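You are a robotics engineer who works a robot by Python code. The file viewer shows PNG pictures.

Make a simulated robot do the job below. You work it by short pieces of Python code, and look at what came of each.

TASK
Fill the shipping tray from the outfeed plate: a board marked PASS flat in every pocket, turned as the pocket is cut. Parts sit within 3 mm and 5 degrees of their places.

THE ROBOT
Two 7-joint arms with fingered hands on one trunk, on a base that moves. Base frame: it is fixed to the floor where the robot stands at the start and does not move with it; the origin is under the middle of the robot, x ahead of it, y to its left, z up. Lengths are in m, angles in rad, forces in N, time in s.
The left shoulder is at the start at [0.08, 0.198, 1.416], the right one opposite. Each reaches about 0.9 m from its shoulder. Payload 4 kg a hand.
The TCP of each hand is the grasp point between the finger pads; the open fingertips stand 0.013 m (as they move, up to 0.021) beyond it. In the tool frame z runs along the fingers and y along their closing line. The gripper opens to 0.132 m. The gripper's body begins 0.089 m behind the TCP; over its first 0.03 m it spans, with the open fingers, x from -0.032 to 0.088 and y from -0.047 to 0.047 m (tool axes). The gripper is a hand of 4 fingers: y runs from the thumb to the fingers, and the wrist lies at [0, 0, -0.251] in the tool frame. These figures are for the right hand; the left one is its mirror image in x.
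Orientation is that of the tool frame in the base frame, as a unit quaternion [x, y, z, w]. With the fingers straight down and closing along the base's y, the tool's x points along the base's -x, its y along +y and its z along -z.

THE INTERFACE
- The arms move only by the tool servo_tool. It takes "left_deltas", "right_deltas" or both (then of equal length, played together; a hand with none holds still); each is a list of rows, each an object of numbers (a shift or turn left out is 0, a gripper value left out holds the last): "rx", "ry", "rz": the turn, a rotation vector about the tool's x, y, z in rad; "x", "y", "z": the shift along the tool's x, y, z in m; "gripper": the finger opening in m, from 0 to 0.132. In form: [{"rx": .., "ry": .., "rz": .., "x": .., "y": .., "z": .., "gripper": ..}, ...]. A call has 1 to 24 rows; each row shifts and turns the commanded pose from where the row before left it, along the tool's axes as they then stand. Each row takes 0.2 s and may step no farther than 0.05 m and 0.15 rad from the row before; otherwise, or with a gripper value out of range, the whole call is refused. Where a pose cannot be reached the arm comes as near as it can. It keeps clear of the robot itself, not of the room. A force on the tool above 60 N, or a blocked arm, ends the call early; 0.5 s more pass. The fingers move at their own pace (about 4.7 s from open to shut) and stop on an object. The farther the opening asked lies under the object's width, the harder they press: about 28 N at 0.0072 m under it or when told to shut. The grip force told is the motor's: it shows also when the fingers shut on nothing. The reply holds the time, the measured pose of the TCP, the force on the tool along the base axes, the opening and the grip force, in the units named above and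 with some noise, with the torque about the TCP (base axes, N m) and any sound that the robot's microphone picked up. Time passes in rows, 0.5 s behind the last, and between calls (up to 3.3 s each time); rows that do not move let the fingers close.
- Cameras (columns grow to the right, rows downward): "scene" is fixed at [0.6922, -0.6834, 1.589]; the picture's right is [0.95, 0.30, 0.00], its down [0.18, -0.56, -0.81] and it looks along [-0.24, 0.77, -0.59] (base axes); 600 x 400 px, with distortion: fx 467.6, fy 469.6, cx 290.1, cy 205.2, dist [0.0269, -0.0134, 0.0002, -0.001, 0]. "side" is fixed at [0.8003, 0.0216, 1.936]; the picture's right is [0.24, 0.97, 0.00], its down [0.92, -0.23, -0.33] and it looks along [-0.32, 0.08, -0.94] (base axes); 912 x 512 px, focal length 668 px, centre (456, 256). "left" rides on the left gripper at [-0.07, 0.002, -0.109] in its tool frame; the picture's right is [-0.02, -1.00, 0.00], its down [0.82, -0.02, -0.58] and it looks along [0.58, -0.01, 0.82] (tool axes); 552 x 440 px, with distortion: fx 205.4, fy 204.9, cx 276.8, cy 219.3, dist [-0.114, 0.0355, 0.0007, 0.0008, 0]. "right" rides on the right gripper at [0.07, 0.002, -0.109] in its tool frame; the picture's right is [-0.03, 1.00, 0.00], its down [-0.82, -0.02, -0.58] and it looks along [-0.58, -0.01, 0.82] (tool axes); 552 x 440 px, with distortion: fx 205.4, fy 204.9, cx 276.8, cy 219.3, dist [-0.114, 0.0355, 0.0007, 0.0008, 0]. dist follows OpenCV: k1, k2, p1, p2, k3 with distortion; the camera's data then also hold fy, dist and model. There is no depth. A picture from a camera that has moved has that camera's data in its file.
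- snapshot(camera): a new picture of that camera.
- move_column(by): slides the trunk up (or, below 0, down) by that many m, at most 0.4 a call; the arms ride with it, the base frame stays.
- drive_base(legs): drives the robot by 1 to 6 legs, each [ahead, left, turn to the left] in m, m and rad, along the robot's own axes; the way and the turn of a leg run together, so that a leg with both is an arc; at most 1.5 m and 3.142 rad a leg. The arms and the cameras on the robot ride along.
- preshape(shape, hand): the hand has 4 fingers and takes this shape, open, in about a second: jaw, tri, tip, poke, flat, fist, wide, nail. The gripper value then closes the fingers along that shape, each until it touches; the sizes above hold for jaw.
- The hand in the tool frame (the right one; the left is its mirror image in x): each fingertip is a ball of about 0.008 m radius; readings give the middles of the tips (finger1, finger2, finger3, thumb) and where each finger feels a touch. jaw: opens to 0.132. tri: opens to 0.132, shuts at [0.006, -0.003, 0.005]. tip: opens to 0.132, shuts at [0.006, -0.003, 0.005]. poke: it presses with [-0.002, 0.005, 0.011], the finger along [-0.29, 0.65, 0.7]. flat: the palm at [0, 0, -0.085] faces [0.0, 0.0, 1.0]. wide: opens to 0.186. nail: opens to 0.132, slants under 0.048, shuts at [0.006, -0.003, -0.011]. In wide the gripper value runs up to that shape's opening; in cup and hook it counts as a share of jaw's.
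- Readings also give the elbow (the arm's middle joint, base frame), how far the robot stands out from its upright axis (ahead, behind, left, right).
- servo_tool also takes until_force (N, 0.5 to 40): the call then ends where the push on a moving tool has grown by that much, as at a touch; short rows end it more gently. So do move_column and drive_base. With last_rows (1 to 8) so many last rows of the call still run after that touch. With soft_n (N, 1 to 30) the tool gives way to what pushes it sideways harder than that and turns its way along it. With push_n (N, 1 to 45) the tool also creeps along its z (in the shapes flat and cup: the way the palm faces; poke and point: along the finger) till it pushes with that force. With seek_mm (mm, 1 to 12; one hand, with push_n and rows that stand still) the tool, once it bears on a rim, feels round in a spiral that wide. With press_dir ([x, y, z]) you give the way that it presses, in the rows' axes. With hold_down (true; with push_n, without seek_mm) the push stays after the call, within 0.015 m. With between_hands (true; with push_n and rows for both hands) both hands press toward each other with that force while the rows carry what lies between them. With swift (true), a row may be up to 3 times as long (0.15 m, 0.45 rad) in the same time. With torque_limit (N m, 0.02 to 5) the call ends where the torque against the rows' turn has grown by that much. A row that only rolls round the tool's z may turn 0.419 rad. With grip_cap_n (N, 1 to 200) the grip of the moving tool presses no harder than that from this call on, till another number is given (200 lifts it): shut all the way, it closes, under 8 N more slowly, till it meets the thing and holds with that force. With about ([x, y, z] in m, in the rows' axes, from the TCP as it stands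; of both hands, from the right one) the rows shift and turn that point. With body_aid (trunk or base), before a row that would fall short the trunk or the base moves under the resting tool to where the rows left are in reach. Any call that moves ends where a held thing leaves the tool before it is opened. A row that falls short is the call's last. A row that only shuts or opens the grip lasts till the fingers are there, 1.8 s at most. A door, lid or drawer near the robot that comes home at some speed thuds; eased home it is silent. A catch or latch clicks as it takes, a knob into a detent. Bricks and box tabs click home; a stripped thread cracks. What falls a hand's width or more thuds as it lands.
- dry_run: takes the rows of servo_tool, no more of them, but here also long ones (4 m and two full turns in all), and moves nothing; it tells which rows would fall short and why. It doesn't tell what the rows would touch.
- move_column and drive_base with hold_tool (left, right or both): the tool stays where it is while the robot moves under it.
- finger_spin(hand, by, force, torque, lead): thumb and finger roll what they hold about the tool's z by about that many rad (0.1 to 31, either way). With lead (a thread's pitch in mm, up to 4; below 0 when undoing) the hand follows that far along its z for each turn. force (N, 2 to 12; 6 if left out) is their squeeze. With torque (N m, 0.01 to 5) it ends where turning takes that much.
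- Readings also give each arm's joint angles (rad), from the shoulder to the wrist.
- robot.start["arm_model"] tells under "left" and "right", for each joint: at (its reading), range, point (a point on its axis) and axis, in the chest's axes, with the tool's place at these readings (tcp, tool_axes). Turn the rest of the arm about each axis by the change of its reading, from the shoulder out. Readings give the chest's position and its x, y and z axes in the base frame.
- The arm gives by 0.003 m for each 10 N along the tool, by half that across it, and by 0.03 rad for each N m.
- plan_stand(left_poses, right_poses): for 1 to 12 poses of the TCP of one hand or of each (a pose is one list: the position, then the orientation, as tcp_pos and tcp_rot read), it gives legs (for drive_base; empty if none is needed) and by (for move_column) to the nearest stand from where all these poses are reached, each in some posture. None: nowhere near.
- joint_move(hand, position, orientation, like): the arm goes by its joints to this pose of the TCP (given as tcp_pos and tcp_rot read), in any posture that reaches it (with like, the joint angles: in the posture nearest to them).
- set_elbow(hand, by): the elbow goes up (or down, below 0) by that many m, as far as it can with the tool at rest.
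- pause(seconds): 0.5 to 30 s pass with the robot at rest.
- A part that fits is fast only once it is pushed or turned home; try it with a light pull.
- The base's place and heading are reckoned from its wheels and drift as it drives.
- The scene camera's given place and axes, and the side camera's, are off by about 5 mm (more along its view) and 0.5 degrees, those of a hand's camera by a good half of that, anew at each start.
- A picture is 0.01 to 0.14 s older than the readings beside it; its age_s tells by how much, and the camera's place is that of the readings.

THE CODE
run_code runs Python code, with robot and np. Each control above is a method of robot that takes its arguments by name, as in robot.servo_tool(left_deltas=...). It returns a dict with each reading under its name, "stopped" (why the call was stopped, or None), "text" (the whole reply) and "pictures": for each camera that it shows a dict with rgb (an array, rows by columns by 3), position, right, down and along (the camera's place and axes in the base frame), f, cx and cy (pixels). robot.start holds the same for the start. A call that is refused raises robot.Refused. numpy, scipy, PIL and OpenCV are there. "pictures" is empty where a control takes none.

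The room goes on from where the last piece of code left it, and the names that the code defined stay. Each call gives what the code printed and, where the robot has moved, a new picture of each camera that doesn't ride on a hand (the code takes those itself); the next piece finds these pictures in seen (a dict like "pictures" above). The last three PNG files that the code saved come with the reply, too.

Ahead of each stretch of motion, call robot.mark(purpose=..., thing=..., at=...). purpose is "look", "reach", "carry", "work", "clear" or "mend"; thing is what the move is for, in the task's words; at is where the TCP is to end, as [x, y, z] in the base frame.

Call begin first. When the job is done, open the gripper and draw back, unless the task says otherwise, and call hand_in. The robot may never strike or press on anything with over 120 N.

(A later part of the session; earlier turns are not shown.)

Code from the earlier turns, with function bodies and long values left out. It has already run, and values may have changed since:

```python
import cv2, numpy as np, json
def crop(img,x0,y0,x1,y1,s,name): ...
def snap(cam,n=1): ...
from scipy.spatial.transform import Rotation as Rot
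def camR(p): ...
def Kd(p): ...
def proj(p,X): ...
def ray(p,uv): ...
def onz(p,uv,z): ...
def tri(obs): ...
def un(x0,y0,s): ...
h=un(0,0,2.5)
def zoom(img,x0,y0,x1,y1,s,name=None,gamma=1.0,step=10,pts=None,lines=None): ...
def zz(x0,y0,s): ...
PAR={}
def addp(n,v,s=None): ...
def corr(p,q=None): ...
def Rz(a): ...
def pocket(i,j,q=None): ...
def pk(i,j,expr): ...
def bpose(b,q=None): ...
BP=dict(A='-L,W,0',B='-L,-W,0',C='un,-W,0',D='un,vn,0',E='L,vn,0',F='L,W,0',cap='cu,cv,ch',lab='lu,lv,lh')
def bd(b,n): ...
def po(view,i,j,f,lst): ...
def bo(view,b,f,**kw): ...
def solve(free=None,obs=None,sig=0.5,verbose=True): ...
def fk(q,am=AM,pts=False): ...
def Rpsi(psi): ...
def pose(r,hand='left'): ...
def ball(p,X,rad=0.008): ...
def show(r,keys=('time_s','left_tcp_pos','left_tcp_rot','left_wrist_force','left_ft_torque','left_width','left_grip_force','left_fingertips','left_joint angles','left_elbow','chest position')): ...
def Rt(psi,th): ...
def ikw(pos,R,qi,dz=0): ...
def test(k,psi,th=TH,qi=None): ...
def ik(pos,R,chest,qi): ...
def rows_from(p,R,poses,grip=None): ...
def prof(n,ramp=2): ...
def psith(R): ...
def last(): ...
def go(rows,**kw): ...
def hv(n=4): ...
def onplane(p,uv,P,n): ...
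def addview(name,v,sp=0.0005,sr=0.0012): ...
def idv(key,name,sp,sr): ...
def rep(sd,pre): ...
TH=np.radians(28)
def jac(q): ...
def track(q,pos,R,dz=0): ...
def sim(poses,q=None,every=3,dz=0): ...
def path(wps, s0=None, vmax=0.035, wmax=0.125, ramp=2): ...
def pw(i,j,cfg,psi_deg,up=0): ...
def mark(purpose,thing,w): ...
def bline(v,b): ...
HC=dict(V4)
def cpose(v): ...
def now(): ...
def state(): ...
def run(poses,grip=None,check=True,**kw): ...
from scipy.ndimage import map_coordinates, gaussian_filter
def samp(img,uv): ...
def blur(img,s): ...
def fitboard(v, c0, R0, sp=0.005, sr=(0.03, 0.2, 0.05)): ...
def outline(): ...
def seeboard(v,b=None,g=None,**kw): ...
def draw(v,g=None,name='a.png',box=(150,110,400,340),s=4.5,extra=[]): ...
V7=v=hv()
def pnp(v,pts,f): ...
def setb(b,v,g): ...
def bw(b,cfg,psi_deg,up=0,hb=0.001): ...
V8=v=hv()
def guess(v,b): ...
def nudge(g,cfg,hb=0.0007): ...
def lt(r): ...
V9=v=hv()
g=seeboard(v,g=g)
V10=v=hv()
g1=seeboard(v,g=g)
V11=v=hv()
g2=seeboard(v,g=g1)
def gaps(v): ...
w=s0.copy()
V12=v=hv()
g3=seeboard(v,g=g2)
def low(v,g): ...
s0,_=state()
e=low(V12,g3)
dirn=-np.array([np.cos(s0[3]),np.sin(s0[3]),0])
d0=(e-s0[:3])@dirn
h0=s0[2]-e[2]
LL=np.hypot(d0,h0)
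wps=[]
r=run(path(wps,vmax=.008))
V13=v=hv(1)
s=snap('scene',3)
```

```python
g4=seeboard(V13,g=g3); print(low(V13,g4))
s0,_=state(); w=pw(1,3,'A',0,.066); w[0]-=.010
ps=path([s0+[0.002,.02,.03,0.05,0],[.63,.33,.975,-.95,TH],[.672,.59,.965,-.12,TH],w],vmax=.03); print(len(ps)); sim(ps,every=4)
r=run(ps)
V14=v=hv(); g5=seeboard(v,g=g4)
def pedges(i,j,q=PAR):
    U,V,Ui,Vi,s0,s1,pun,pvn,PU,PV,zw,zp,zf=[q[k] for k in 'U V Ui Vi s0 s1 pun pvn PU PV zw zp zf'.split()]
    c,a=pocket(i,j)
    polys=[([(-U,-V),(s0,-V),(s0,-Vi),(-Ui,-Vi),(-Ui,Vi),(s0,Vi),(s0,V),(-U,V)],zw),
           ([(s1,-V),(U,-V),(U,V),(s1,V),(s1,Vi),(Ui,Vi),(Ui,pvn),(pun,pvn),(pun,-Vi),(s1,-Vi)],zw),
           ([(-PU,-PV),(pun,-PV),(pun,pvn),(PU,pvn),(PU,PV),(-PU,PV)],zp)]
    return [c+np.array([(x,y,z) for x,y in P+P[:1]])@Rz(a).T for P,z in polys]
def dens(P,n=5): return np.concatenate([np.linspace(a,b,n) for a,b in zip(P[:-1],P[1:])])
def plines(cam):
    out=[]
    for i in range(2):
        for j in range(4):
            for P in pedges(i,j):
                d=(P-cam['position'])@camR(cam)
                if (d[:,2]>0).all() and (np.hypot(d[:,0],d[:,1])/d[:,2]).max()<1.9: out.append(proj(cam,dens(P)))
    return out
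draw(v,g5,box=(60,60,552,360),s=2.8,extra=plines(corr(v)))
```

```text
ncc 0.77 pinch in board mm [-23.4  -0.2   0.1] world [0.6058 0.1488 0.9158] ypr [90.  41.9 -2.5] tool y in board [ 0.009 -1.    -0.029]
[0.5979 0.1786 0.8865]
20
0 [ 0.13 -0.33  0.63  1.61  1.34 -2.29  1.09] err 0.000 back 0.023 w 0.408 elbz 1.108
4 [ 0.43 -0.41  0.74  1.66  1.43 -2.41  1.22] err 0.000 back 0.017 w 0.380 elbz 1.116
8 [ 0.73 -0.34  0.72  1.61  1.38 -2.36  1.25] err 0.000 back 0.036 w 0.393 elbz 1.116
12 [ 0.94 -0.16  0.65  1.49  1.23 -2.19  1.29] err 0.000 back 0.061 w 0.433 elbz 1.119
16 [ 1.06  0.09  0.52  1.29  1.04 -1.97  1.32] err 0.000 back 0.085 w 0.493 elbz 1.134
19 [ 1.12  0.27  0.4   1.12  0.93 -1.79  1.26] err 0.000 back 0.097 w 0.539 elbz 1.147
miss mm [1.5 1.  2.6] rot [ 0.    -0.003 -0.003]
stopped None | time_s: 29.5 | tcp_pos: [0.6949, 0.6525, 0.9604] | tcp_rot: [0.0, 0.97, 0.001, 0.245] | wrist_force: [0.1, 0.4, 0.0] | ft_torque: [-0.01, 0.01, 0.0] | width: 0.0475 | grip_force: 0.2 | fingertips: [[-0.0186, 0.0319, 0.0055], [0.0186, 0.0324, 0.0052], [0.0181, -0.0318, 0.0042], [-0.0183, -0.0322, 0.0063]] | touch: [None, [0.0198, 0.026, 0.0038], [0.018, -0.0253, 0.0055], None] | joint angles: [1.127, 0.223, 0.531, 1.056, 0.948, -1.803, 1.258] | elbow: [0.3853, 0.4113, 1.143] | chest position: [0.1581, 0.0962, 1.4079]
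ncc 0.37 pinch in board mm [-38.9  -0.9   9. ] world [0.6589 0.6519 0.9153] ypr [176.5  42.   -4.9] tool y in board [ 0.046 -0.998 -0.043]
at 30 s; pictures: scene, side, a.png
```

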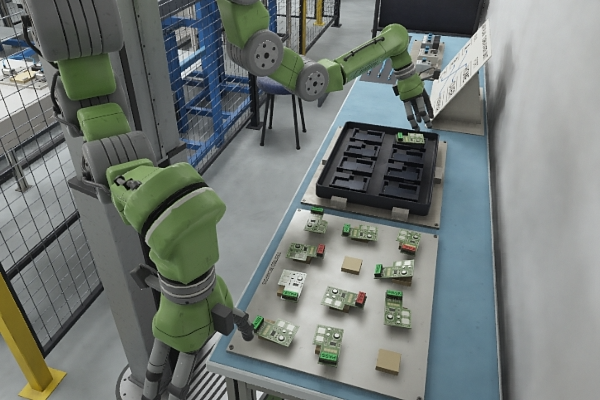

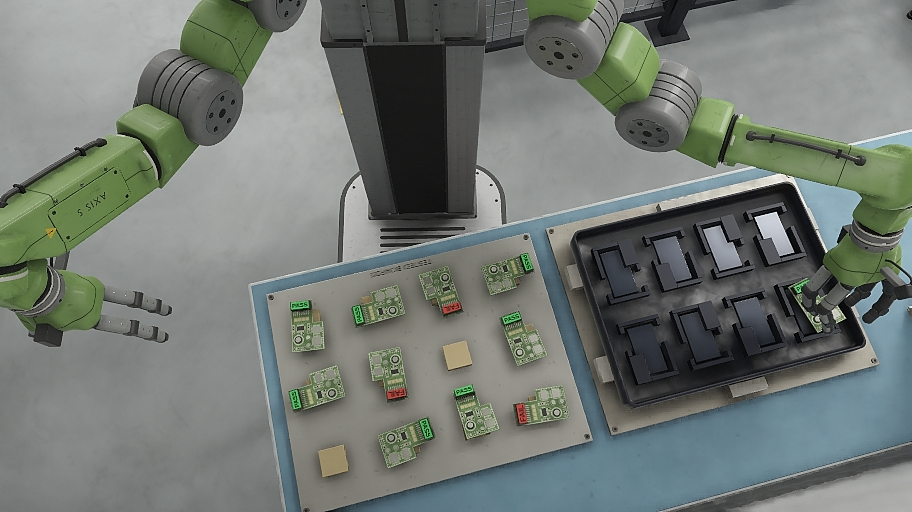

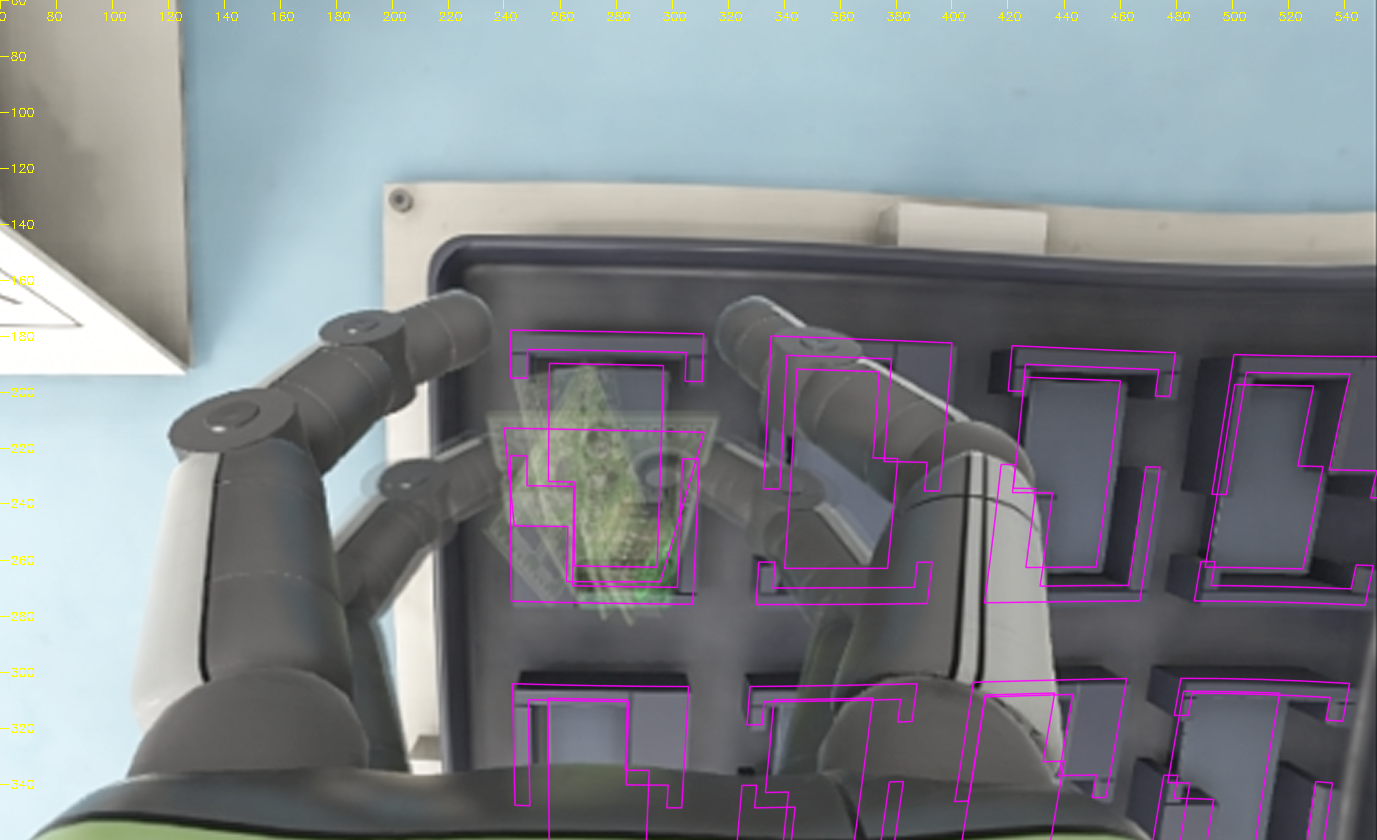

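```python
V15=v=hv(); draw(v,None,box=(170,130,380,330),s=5.5)
s=snap('scene',6); s['cam']='scene'; SC15=s; zoom(s['rgb'],380,100,450,160,14,'b.png',0.6)
s=snap('side',6); s['cam']='side'; SD15=s; zoom(s['rgb'],760,250,880,370,8,'c.png',0.6)
```

```text
at 30 s; pictures: a.png, b.png, c.png
```

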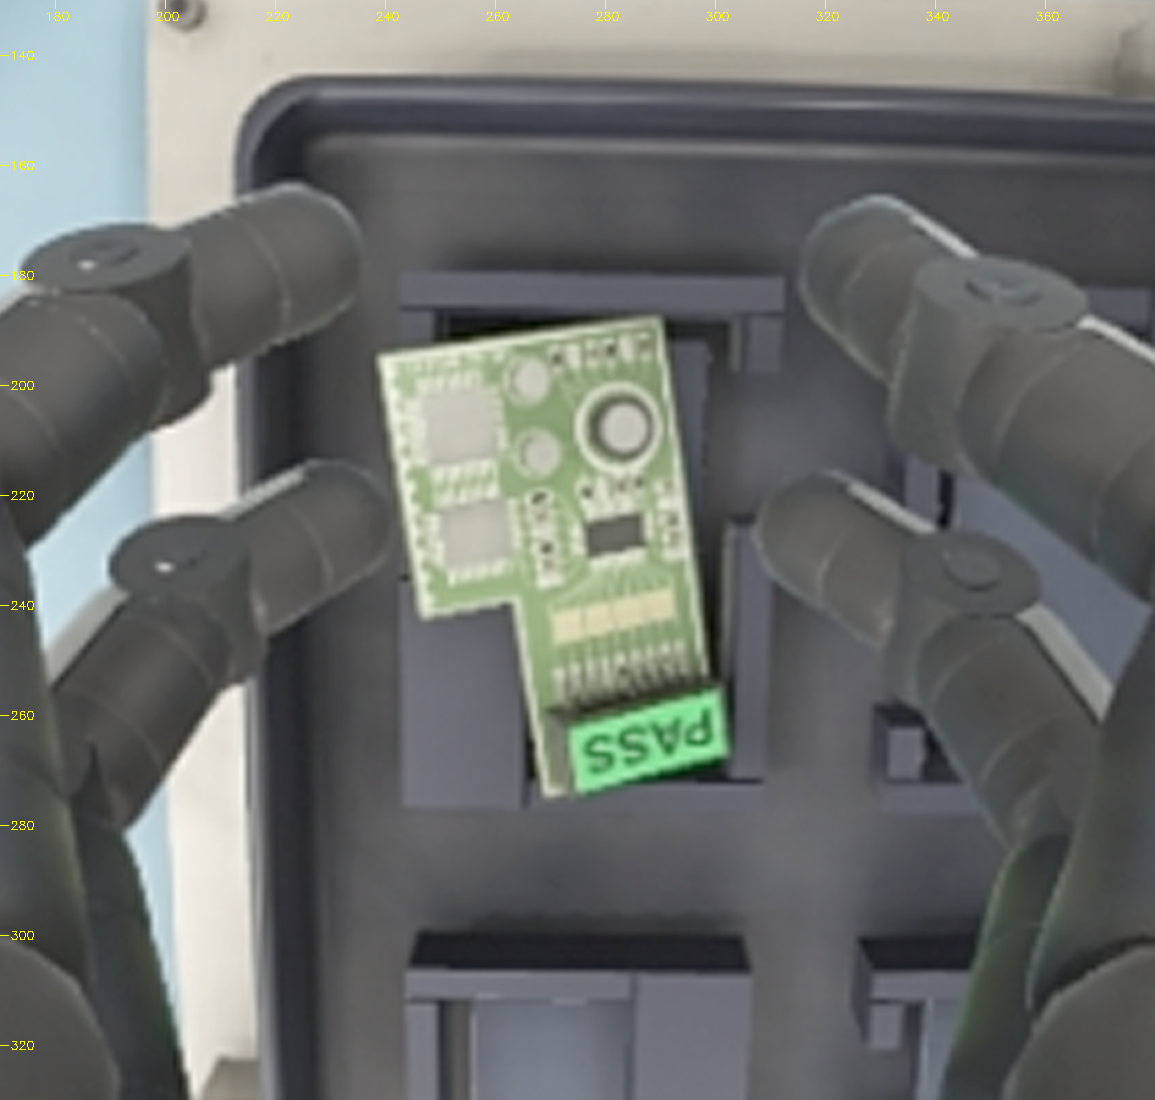

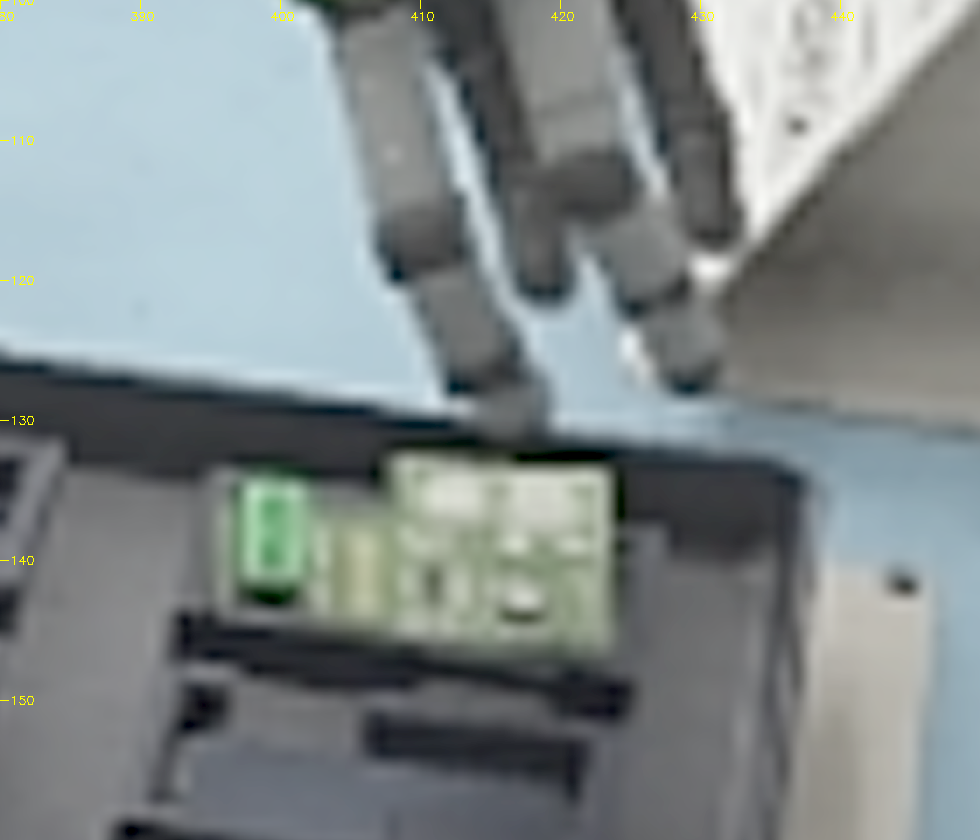

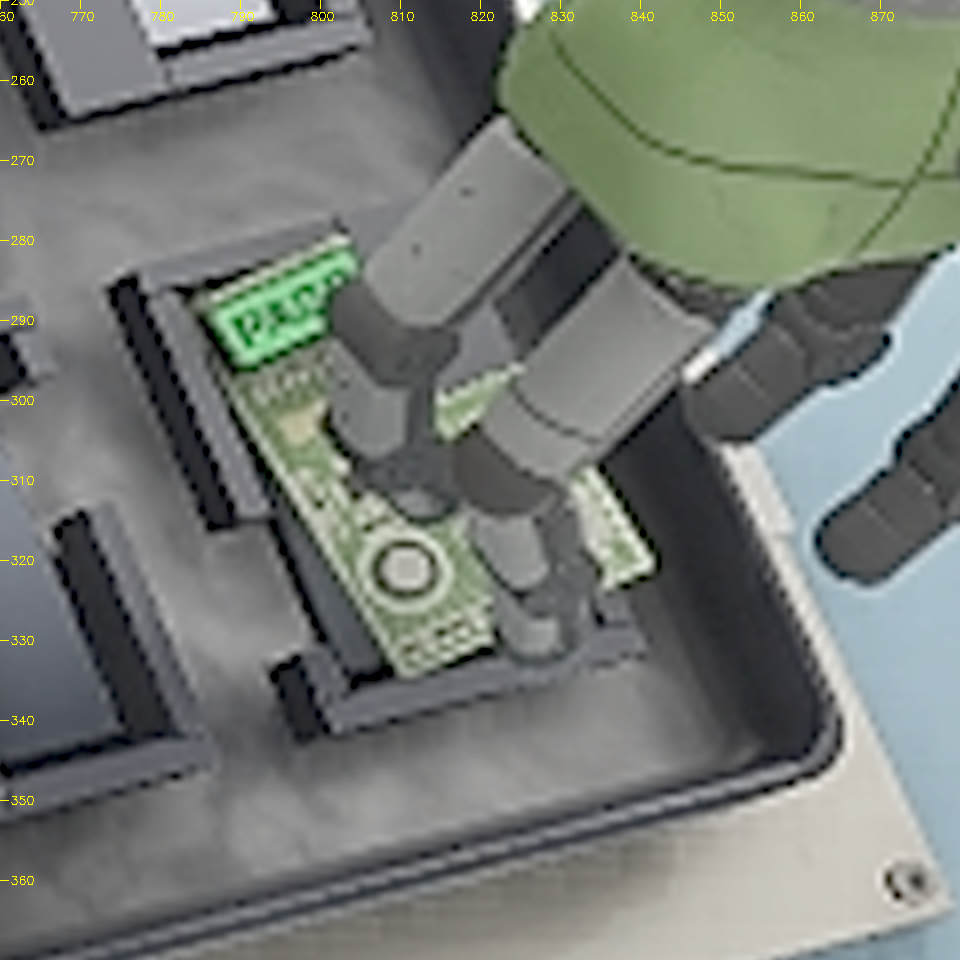

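```python
def pboxes(i,j,q=PAR):
    U,V,Ui,Vi,s0,s1,pun,pvn,PU,PV,zw,zp,zf=[q[k] for k in 'U V Ui Vi s0 s1 pun pvn PU PV zw zp zf'.split()]
    return [(-U,-Ui,-V,V,zw),(-Ui,s0,Vi,V,zw),(-Ui,s0,-V,-Vi,zw),(s1,Ui,Vi,V,zw),(s1,pun,-V,-Vi,zw),(pun,U,-V,pvn,zw),(Ui,U,pvn,V,zw),(-PU,PU,-PV,PV,zp)]
FILLED=set()
def handmask(v,extra=None):
    m=np.zeros((440,552),np.uint8); m[330:]=1
    cam=corr(HC)
    for t in v['r']['left_fingertips']:
        s=np.sign(t[1]); y=abs(t[1])
        ch=np.array([[t[0],t[1],t[2]],[t[0],s*np.interp(y,[.008,.032,.043,.074],[.026,.047,.055,.073]),-.012],[t[0],s*np.interp(y,[.008,.032,.074],[.042,.052,.058]),-.046],[t[0],s*.036,-.088]])
        for a,b,ra,rb in zip(ch[:-1],ch[1:],[.010,.014,.016],[.013,.016,.017]):
            for k in np.linspace(0,1,6): cv2.fillPoly(m,[ball(cam,a+(b-a)*k,ra+(rb-ra)*k).round().astype(np.int32)],1)
    hsv=cv2.cvtColor(v['rgb'],cv2.COLOR_RGB2HSV); gm=((hsv[...,0]>25)&(hsv[...,0]<80)&(hsv[...,1]>45)&(hsv[...,2]>50)).astype(np.uint8)
    gm=cv2.dilate(cv2.morphologyEx(gm,cv2.MORPH_CLOSE,np.ones((11,11),np.uint8)),np.ones((7,7),np.uint8))
    return (m|gm)>0
def moved(cam,x):
    o=dict(cam); o['position']=cam['position']+x[:3]; R2=Rot.from_rotvec(x[3:]).as_matrix()@camR(cam); o['right'],o['down'],o['along']=R2.T; return o
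from scipy.optimize import minimize
def fittray(v):
    # returns the tool pose in the tray model's frame
    v=dict(v); v.pop('id',None); cam=corr(v); X=[];D=[]
    for i in range(2):
        for j in range(4):
            c,a=pocket(i,j); xs=[];ds=[]
            for k,P in enumerate(pedges(i,j)):
                if k==2 and (i,j) in FILLED: continue
                for A,B in zip(P[:-1],P[1:]):
                    n=np.linalg.norm(B-A); t=np.arange(.0015,n-.001,.0015)/n
                    xs+=list(A+np.outer(t,B-A)); ds+=[(B-A)/n]*len(t)
                    if k<2: xs+=list(A+np.outer(t,B-A)+[0,0,PAR['zf']-PAR['zw']]); ds+=[(B-A)/n]*len(t)
            xs=np.array(xs);ds=np.array(ds); o=(xs-c)@Rz(a); d=(cam['position']-xs)@Rz(a); vis=np.ones(len(xs),bool)
            bx=pboxes(i,j)+([(-.043,.043,-.028,.028,PAR['zp']+.002)] if (i,j) in FILLED else [])
            for x0,x1,y0,y1,z1 in bx:
                t0=(np.array([x0,y0,0])+1e-4-o)/d; t1=(np.array([x1,y1,z1])-1e-4-o)/d
                vis&=~(np.maximum(np.minimum(t0,t1).max(1),0)<np.maximum(t0,t1).min(1))
            X.append(xs[vis]);D.append(ds[vis])
    X=np.concatenate(X);D=np.concatenate(D); dc=(X-cam['position'])@camR(cam); uv=proj(cam,X)
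    ok=(dc[:,2]>0)&(np.hypot(dc[:,0],dc[:,1])<1.6*dc[:,2])&(uv[:,0]>5)&(uv[:,0]<546)&(uv[:,1]>5)&(uv[:,1]<434)
    X,D,uv=X[ok],D[ok],uv[ok]; m=handmask(v); ok=~m[uv[:,1].round().astype(int),uv[:,0].round().astype(int)]; X,D,uv=X[ok],D[ok],uv[ok]
    t=proj(cam,X+D*.001)-uv; t/=np.linalg.norm(t,axis=1,keepdims=True); N=np.c_[-t[:,1],t[:,0]]
    I=np.sqrt(v['rgb'].astype(float).mean(2)); x=np.zeros(6); sc_=np.array([.003]*3+[.006]*3)
    for s in (1.5,0.8):
        gx=gaussian_filter(I,s,order=(0,1))*~m;gy=gaussian_filter(I,s,order=(1,0))*~m
        from scipy.ndimage import spline_filter
        gx=spline_filter(gx);gy=spline_filter(gy)
        def f(y):
            u=proj(moved(cam,y*sc_),X); a=map_coordinates(gx,u.T[::-1],prefilter=False)*N[:,0]+map_coordinates(gy,u.T[::-1],prefilter=False)*N[:,1]
            return -((a*a+.002)**.25).mean()*600+0.5*(y@y)
        if s>1: x=min([np.array([a,b,0,0,0,0]) for a in np.arange(-1.5,1.6,.5) for b in np.arange(-1.5,1.6,.5)],key=f)
        o=minimize(f,x,method='L-BFGS-B'); x=o.x
    x=x*sc_; cam2=moved(cam,x); hc=corr(HC); R=camR(cam2)@camR(hc).T; p=cam2['position']-R@hc['position']
    p0,R0=cpose(v); print('tray fit n',len(X),'score %.2f'%(-o.fun/600),'tcp shift mm',((p-p0)*1000).round(1),'rot',x[3:].round(4))
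    return p,R,cam2
FILLED.add((1,3))
p,R,cam2=fittray(V15)
g0=pnp(V15,dict(A=(661,316),B=(377,355),C=(421,620),D=(515,602),E=(542,798),cap=(623,427),lab=(648,742)),zz(170,130,5.5))
g=seeboard(V15,g=g0,sr=(.3,.3,.1))
def inpocket(i,j,p,R,g=None):
    c,a=pocket(i,j); c=c+[0,0,PAR['zp']+.0016]; Rp=Rz(a)
    if g is not None:
        print('board in pocket mm',(Rp.T@(p+R@g[0]-c)*1000).round(1),'ypr',Rot.from_matrix(Rp.T@R@g[1]).as_euler('ZYX',degrees=True).round(1))
        print({n:(Rp.T@(p+R@(g[0]+g[1]@np.array(eval(BP[n],{},PAR)))-c)*1000).round(1).tolist() for n in 'ABCEF'})
inpocket(1,3,p,R,g)
draw(V15,g,box=(160,120,552,340),s=3.5,extra=plines(cam2))
c,a=pocket(1,3)
for z in (.895,.898,.901): print(z,((onz(cam2,[[216,200],[213,200],[280,149],[280,144.5]],z)-c)@Rz(a)*1000)[:,:2].round(1).tolist(),((onz(corr(SD15),[zz(760,250,8)(760,560),zz(760,250,8)(600,815)],z)-c)@Rz(a)*1000)[:,:2].round(1).tolist())
for uv,x in [(h(349,449),-.027),(h(315,531),-.029),(zz(170,130,5.5)(107,254),-.027)]: print(onplane(corr(HC),uv,np.array([x,0,0]),np.array([1.,0,0])))
```

```text
tray fit n 1509 score 0.80 tcp shift mm [ 1.2  1.3 -1.2] rot [ 0.0002 -0.0019  0.0006]
ncc 0.81 pinch in board mm [-15.6 -15.   56.6] world [0.665  0.6534 0.8898] ypr [-170.7   -0.4  -20.2] tool y in board [-0.161 -0.927 -0.339]
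board in pocket mm [ 2.8 -4.9  9.1] ypr [  9.1  -0.2 -20.2]
{'A': [-42.2, 12.5, 0.0], 'B': [-34.6, -35.6, 17.9], 'C': [10.8, -28.4, 18.1], 'E': [45.4, -6.7, 12.4], 'F': [40.3, 25.7, 0.4]}
0.895 [[-29.2, -58.8], [-29.2, -61.7], [-77.8, 1.3], [-81.9, 1.2]] [[-39.1, -59.0], [-78.8, -5.9]]
0.898 [[-29.3, -57.9], [-29.3, -60.8], [-77.1, 1.2], [-81.2, 1.1]] [[-39.3, -57.0], [-79.0, -4.0]]
0.901 [[-29.4, -57.0], [-29.4, -59.9], [-76.5, 1.2], [-80.5, 1.1]] [[-39.6, -55.0], [-79.1, -2.2]]
[[-0.027   0.0699 -0.0178]]
[[-0.029   0.0552 -0.0509]]
[[-0.027   0.0445 -0.0139]]
at 30 s; pictures: a.png
```

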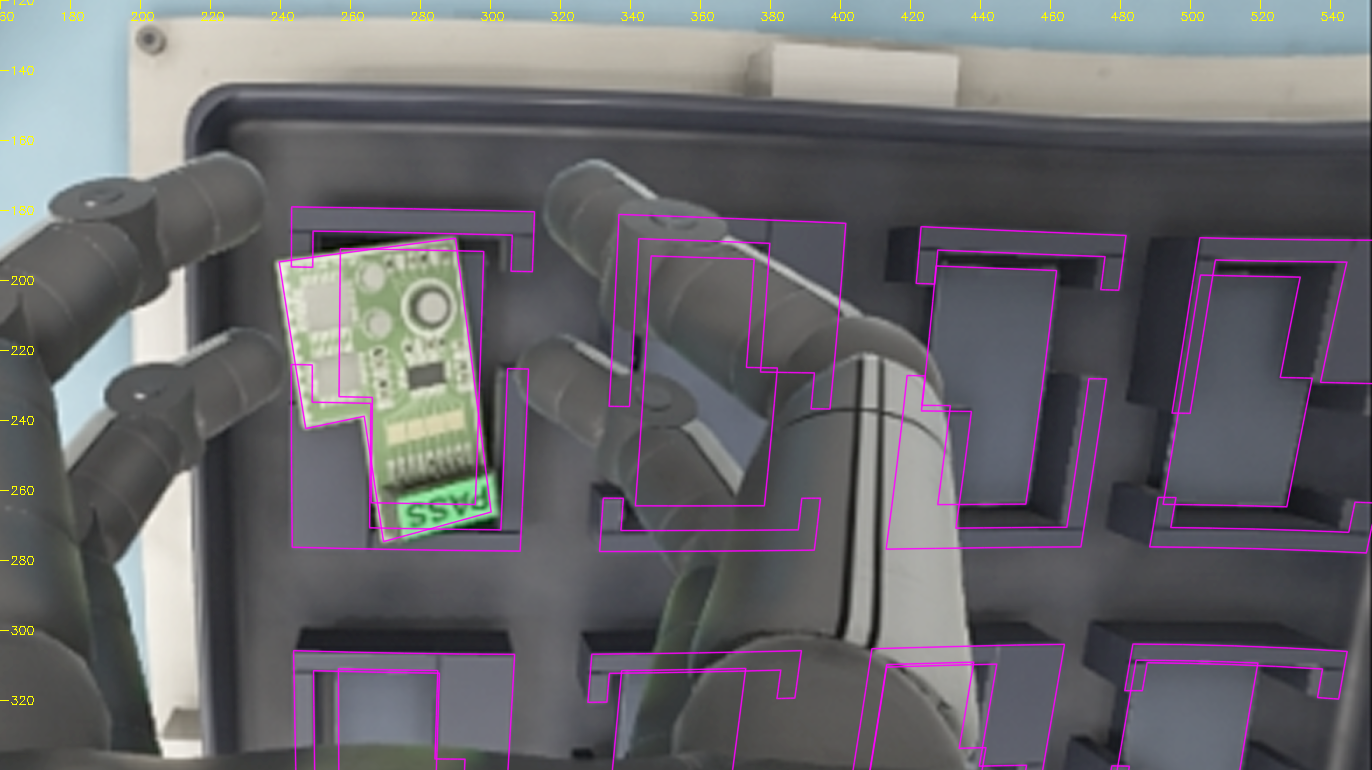

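```python
def ppt(i,j,uvh):
    c,a=pocket(i,j); return c+Rz(a)@(np.array(uvh)/1000.)+[0,0,PAR['zp']+.0016]
off=p-cpose(V15)[0]
def wp(u,vf,hh): return np.r_[ppt(1,3,(u,vf+38,hh))-off,PAR['tyaw'],TH]
wps=[wp(-21,-44,40),wp(-21,-44,20)]
mark('mend','board lying skewed in the far left pocket',wp(-21,-33,12))
ps=path(wps,vmax=.012)+path([wp(-21,-42,17.5),wp(-21.5,-37,15),wp(-22,-33,12)],s0=wps[-1],vmax=.002)
r=run(ps,0.060)
V16=v=hv(); p,R,cam2=fittray(v); draw(v,None,box=(170,140,380,340),s=5)
```

```text
miss mm [-0.2 -1.3 -0.4] rot [0.005 0.003 0.001]
stopped None | time_s: 33.9 | tcp_pos: [0.7021, 0.6438, 0.9081] | tcp_rot: [-0.002, 0.971, 0.004, 0.24] | wrist_force: [-0.6, 2.9, 2.2] | ft_torque: [0.04, 0.03, 0.01] | width: 0.0606 | grip_force: 0.0 | fingertips: [[-0.0179, 0.0374, 0.0054], [0.0181, 0.0406, 0.0049], [0.0182, -0.0375, 0.0047], [-0.0174, -0.0378, 0.007]] | touch: [None, [0.0189, 0.0343, 0.007], None, None] | joint angles: [1.101, 0.246, 0.428, 0.995, 0.857, -1.614, 1.15] | elbow: [0.386, 0.4015, 1.1364] | chest position: [0.1579, 0.0963, 1.4079]
tray fit n 830 score 0.79 tcp shift mm [0.4 1.7 0. ] rot [-0.0014 -0.0011  0.0003]
at 34 s; pictures: scene, side, a.png
```

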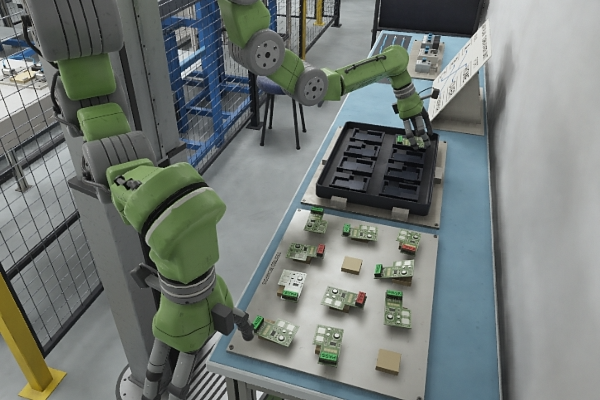

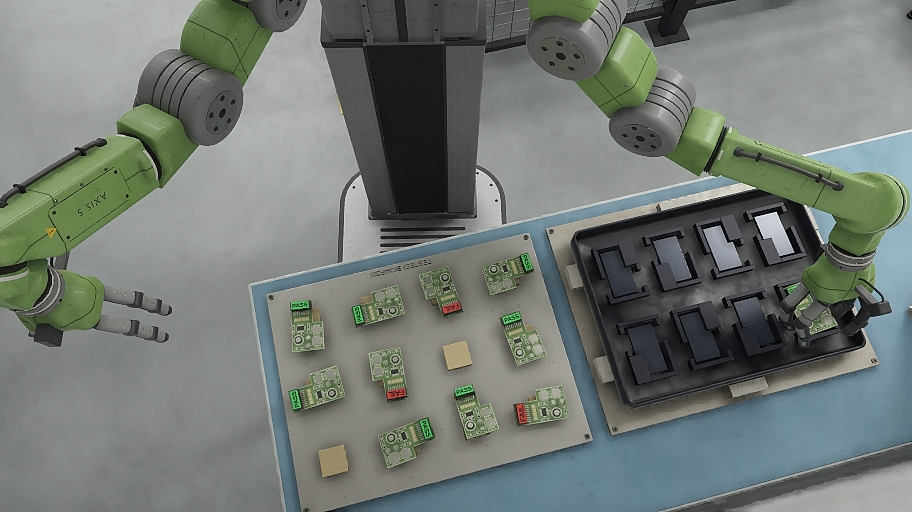

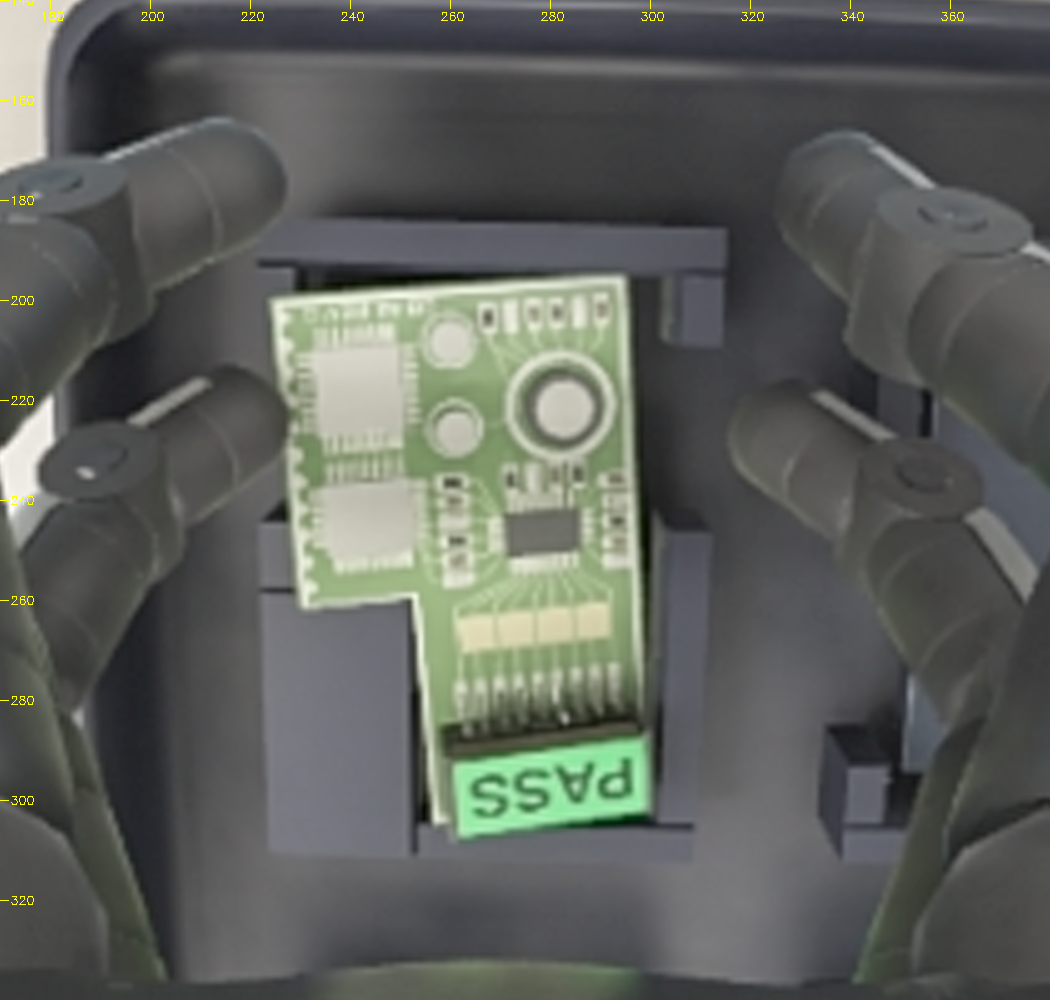

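```python
g0=pnp(V16,dict(A=(626,274),B=(270,298),C=(301,610),D=(414,598),E=(434,825),cap=(563,406),lab=(548,788)),zz(170,140,5))
g=seeboard(V16,g=g0,sr=(.3,.3,.1)); inpocket(1,3,p,R,g)
c,a=pocket(1,3); c=c+[0,0,PAR['zp']+.0016]
for t in [r['left_fingertips'][1],r['left_touch'][1]]: print((Rz(a).T@(p+R@np.array(t)-c)*1000).round(1))
draw(V16,g,box=(170,140,380,340),s=5,extra=plines(cam2))
```

```text
ncc 0.82 pinch in board mm [-21.7   7.5   9.8] world [0.6673 0.6495 0.8842] ypr [-175.    -0.5  -10.7] tool y in board [-0.082 -0.98  -0.179]
board in pocket mm [ 1.5 -1.5  4.7] ypr [  4.8  -0.5 -10.6]
{'A': [-42.2, 20.5, -0.4], 'B': [-38.0, -30.4, 9.2], 'C': [7.8, -26.6, 9.6], 'E': [43.9, -6.8, 6.7], 'F': [41.1, 27.5, 0.3]}
[-20.8 -34.7  13. ]
[-21.1 -28.4  10.7]
at 34 s; pictures: a.png
```

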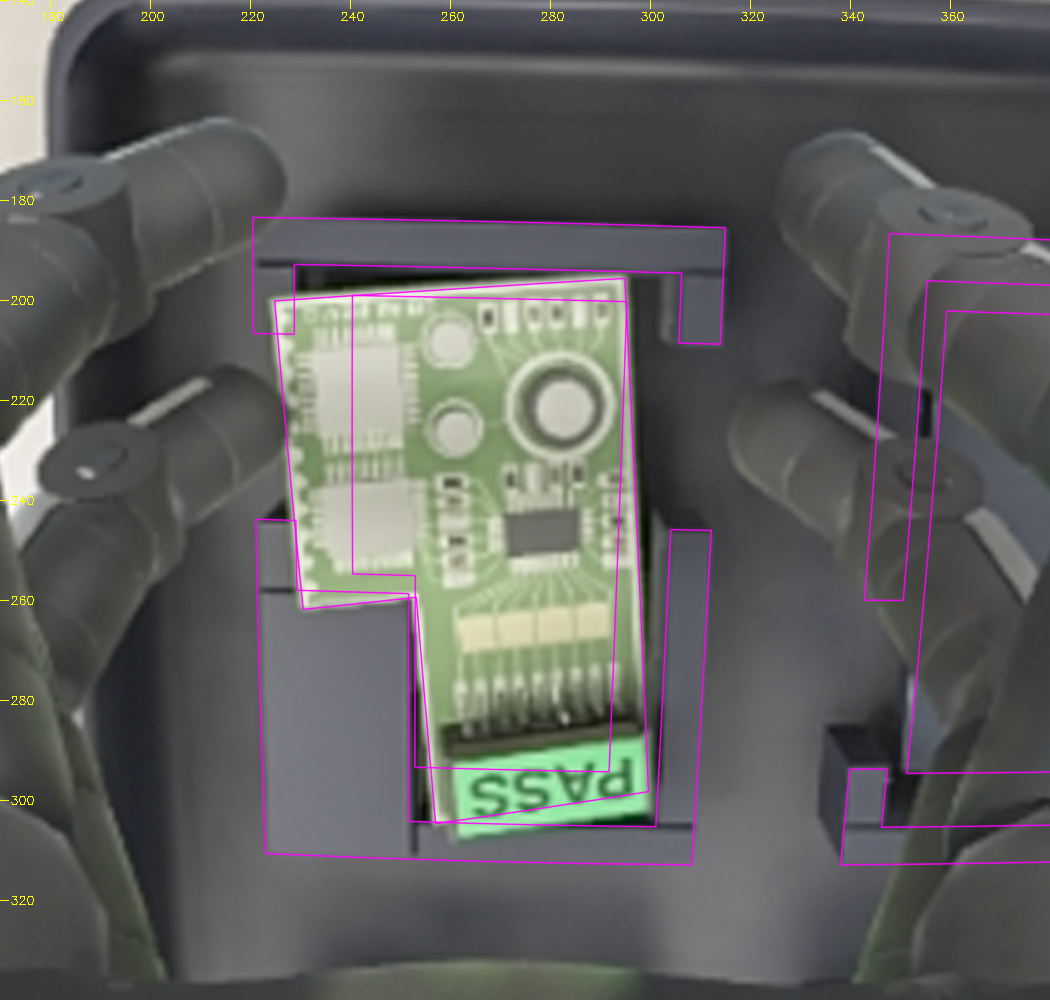

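```python
def wshift(d,n=1,**kw):
    p,R=now(); t=R.T@np.array(d)/n; return [dict(x=float(t[0]),y=float(t[1]),z=float(t[2]),**kw) for _ in range(n)]
r=go(wshift(Rz(a)@[-.004,.0025,0.0],4)); show(r)
V17=v=hv(); p,R,cam2=fittray(v); g=seeboard(v,g=g,sr=(.3,.3,.1)); inpocket(1,3,p,R,g); draw(v,None,box=(170,140,380,340),s=5)
```

```text
stopped None | time_s: 35.0 | tcp_pos: [0.7051, 0.643, 0.9082] | tcp_rot: [-0.002, 0.971, 0.005, 0.24] | wrist_force: [-1.5, 6.2, 1.2] | ft_torque: [0.15, 0.04, 0.01] | width: 0.0602 | grip_force: 0.1 | fingertips: [[-0.0179, 0.0374, 0.0054], [0.0177, 0.04, 0.0045], [0.0182, -0.0375, 0.0047], [-0.0174, -0.0378, 0.007]] | touch: [None, [0.0175, 0.0338, 0.0058], None, None] | joint angles: [1.093, 0.253, 0.424, 0.99, 0.848, -1.607, 1.154] | elbow: [0.3894, 0.4034, 1.1372] | chest position: [0.1578, 0.0967, 1.408]
tray fit n 727 score 0.80 tcp shift mm [ 0.2  1.7 -0.9] rot [-0.0007  0.0011  0.005 ]
ncc 0.85 pinch in board mm [-24.4   7.1   9.3] world [0.6675 0.6498 0.8854] ypr [-175.4   -0.7  -10.9] tool y in board [-0.076 -0.981 -0.181]
board in pocket mm [ 1.6 -1.6  5. ] ypr [  4.6  -0.8 -10.9]
{'A': [-42.1, 20.5, -0.5], 'B': [-38.1, -30.4, 9.3], 'C': [7.8, -26.7, 10.0], 'E': [43.9, -7.0, 7.3], 'F': [41.2, 27.2, 0.7]}
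at 35 s; pictures: scene, side, a.png
```

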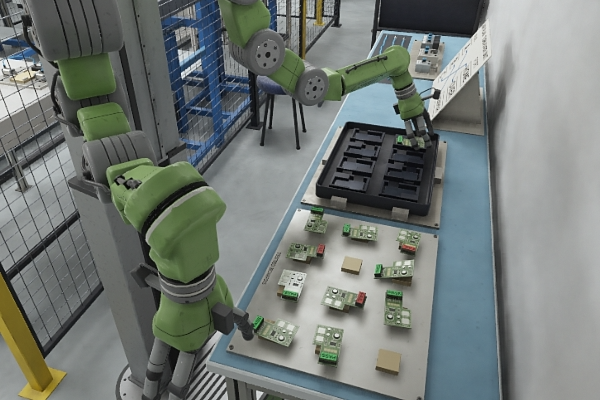

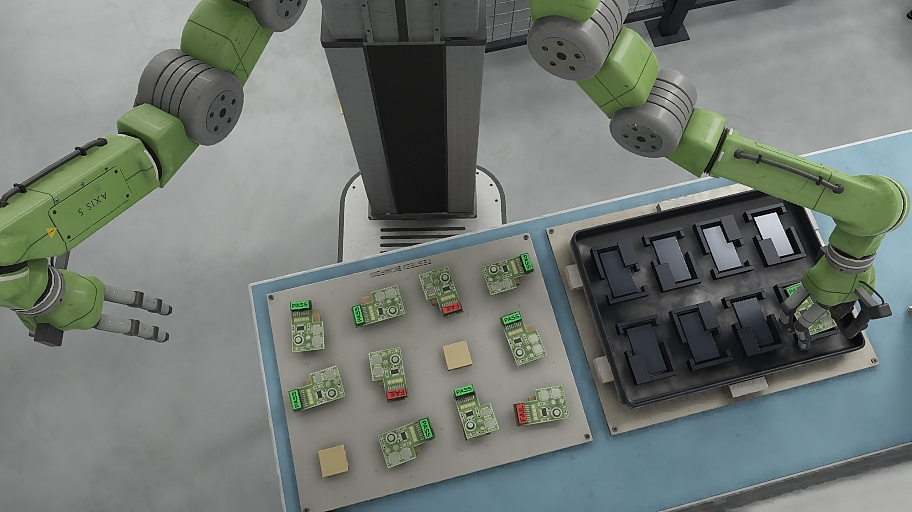

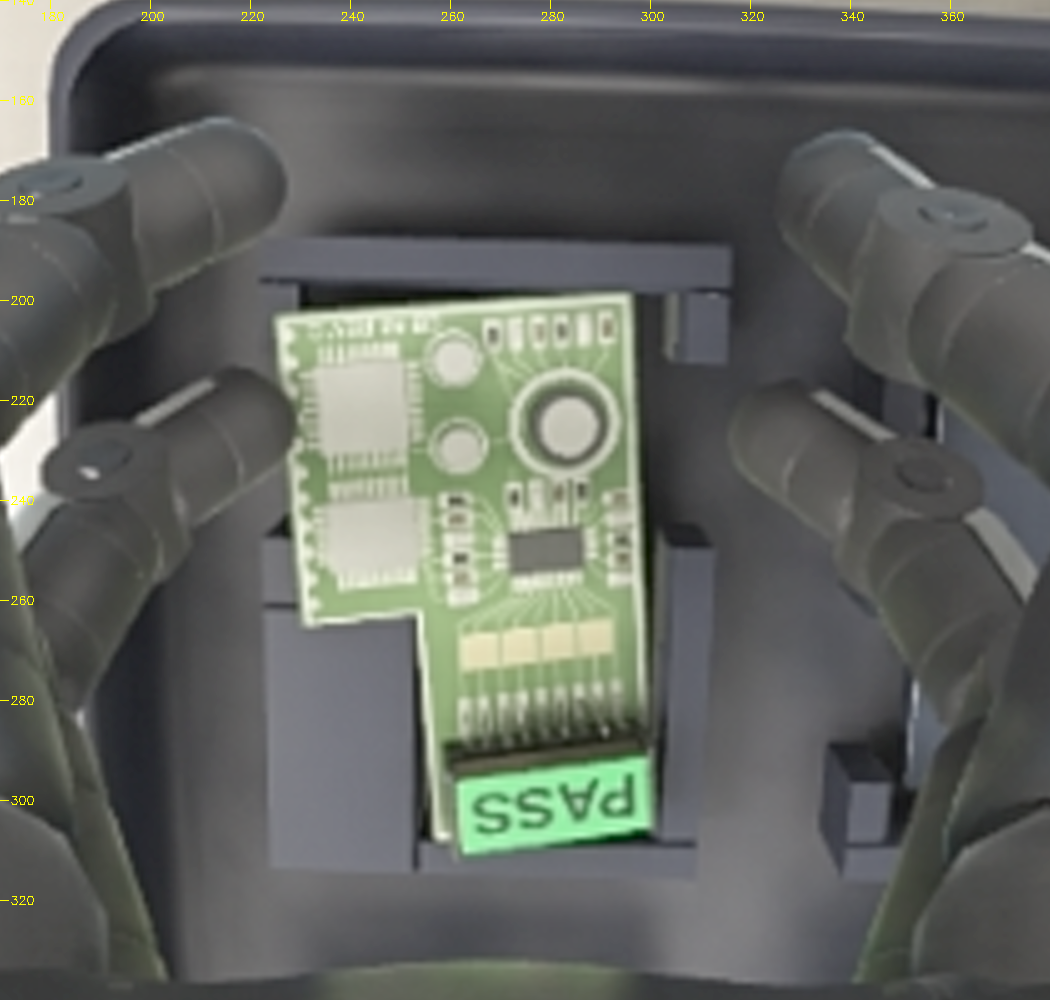

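```python
off=p-cpose(V17)[0]
cur=Rz(a).T@(p+R@np.array([.018,.038,.005])-c)*1000; print(cur)
rows=wshift(Rz(a)@[0.0003,-.0085,0],2)+wshift([0,0,(7.5-cur[2])/1000],2)
r=go(rows); show(r)
V18=v=hv(); p,R,cam2=fittray(v); g=seeboard(v,g=(g[0]+[0,-.005,-.004],g[1]),sr=(.3,.3,.1)); inpocket(1,3,p,R,g)
cur=Rz(a).T@(p+R@np.array([.018,.038,.005])-c)*1000; print(cur)
r=go(wshift(Rz(a)@[0.0005,(-31.5-cur[1])/1000,0.001],6),until_force=4); show(r)
V19=v=hv(); p,R,cam2=fittray(v); draw(v,None,box=(170,140,380,340),s=5)
```

```text
[-23.3808 -32.9042  12.7063]
stopped None | time_s: 36.4 | tcp_pos: [0.7061, 0.6501, 0.8998] | tcp_rot: [-0.002, 0.97, 0.002, 0.241] | wrist_force: [-0.5, 1.4, 0.1] | ft_torque: [0.01, -0.01, -0.03] | width: 0.0586 | grip_force: 0.0 | fingertips: [[-0.0179, 0.0374, 0.0054], [0.0179, 0.0347, 0.005], [0.0182, -0.0375, 0.0047], [-0.0174, -0.0378, 0.007]] | touch: [None, [0.0162, 0.0291, 0.002], None, None] | joint angles: [1.103, 0.288, 0.398, 0.951, 0.846, -1.58, 1.124] | elbow: [0.3938, 0.4106, 1.1398] | chest position: [0.1581, 0.0952, 1.4088]
tray fit n 698 score 0.81 tcp shift mm [ 0.8  1.4 -0.7] rot [0.001  0.0018 0.003 ]
ncc 0.86 pinch in board mm [-26.3   2.3   1.6] world [0.667  0.6498 0.8856] ypr [-175.2    0.1  -10.7] tool y in board [-0.079 -0.98  -0.182]
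board in pocket mm [ 1.5 -1.3  5.5] ypr [  4.7  -0.  -10.8]
{'A': [-42.3, 20.6, 0.7], 'B': [-38.0, -30.2, 10.4], 'C': [7.8, -26.4, 10.4], 'E': [43.9, -6.7, 7.2], 'F': [41.0, 27.6, 0.7]}
[-24.8355 -38.9119   6.8699]
stopped None | time_s: 38.1 | tcp_pos: [0.705, 0.6425, 0.9016] | tcp_rot: [-0.002, 0.97, 0.002, 0.241] | wrist_force: [-0.1, 0.4, -0.1] | ft_torque: [0.0, -0.01, -0.01] | width: 0.0594 | grip_force: 0.0 | fingertips: [[-0.0179, 0.0374, 0.0054], [0.0175, 0.0378, 0.0045], [0.0182, -0.0375, 0.0047], [-0.0174, -0.0378, 0.007]] | joint angles: [1.096, 0.257, 0.417, 0.977, 0.85, -1.593, 1.141] | elbow: [0.3896, 0.4042, 1.1371] | chest position: [0.158, 0.0953, 1.4088]
tray fit n 727 score 0.82 tcp shift mm [ 0.9  2.5 -0.3] rot [0.0014 0.0022 0.0015]
at 38 s; pictures: scene, side, a.png
```

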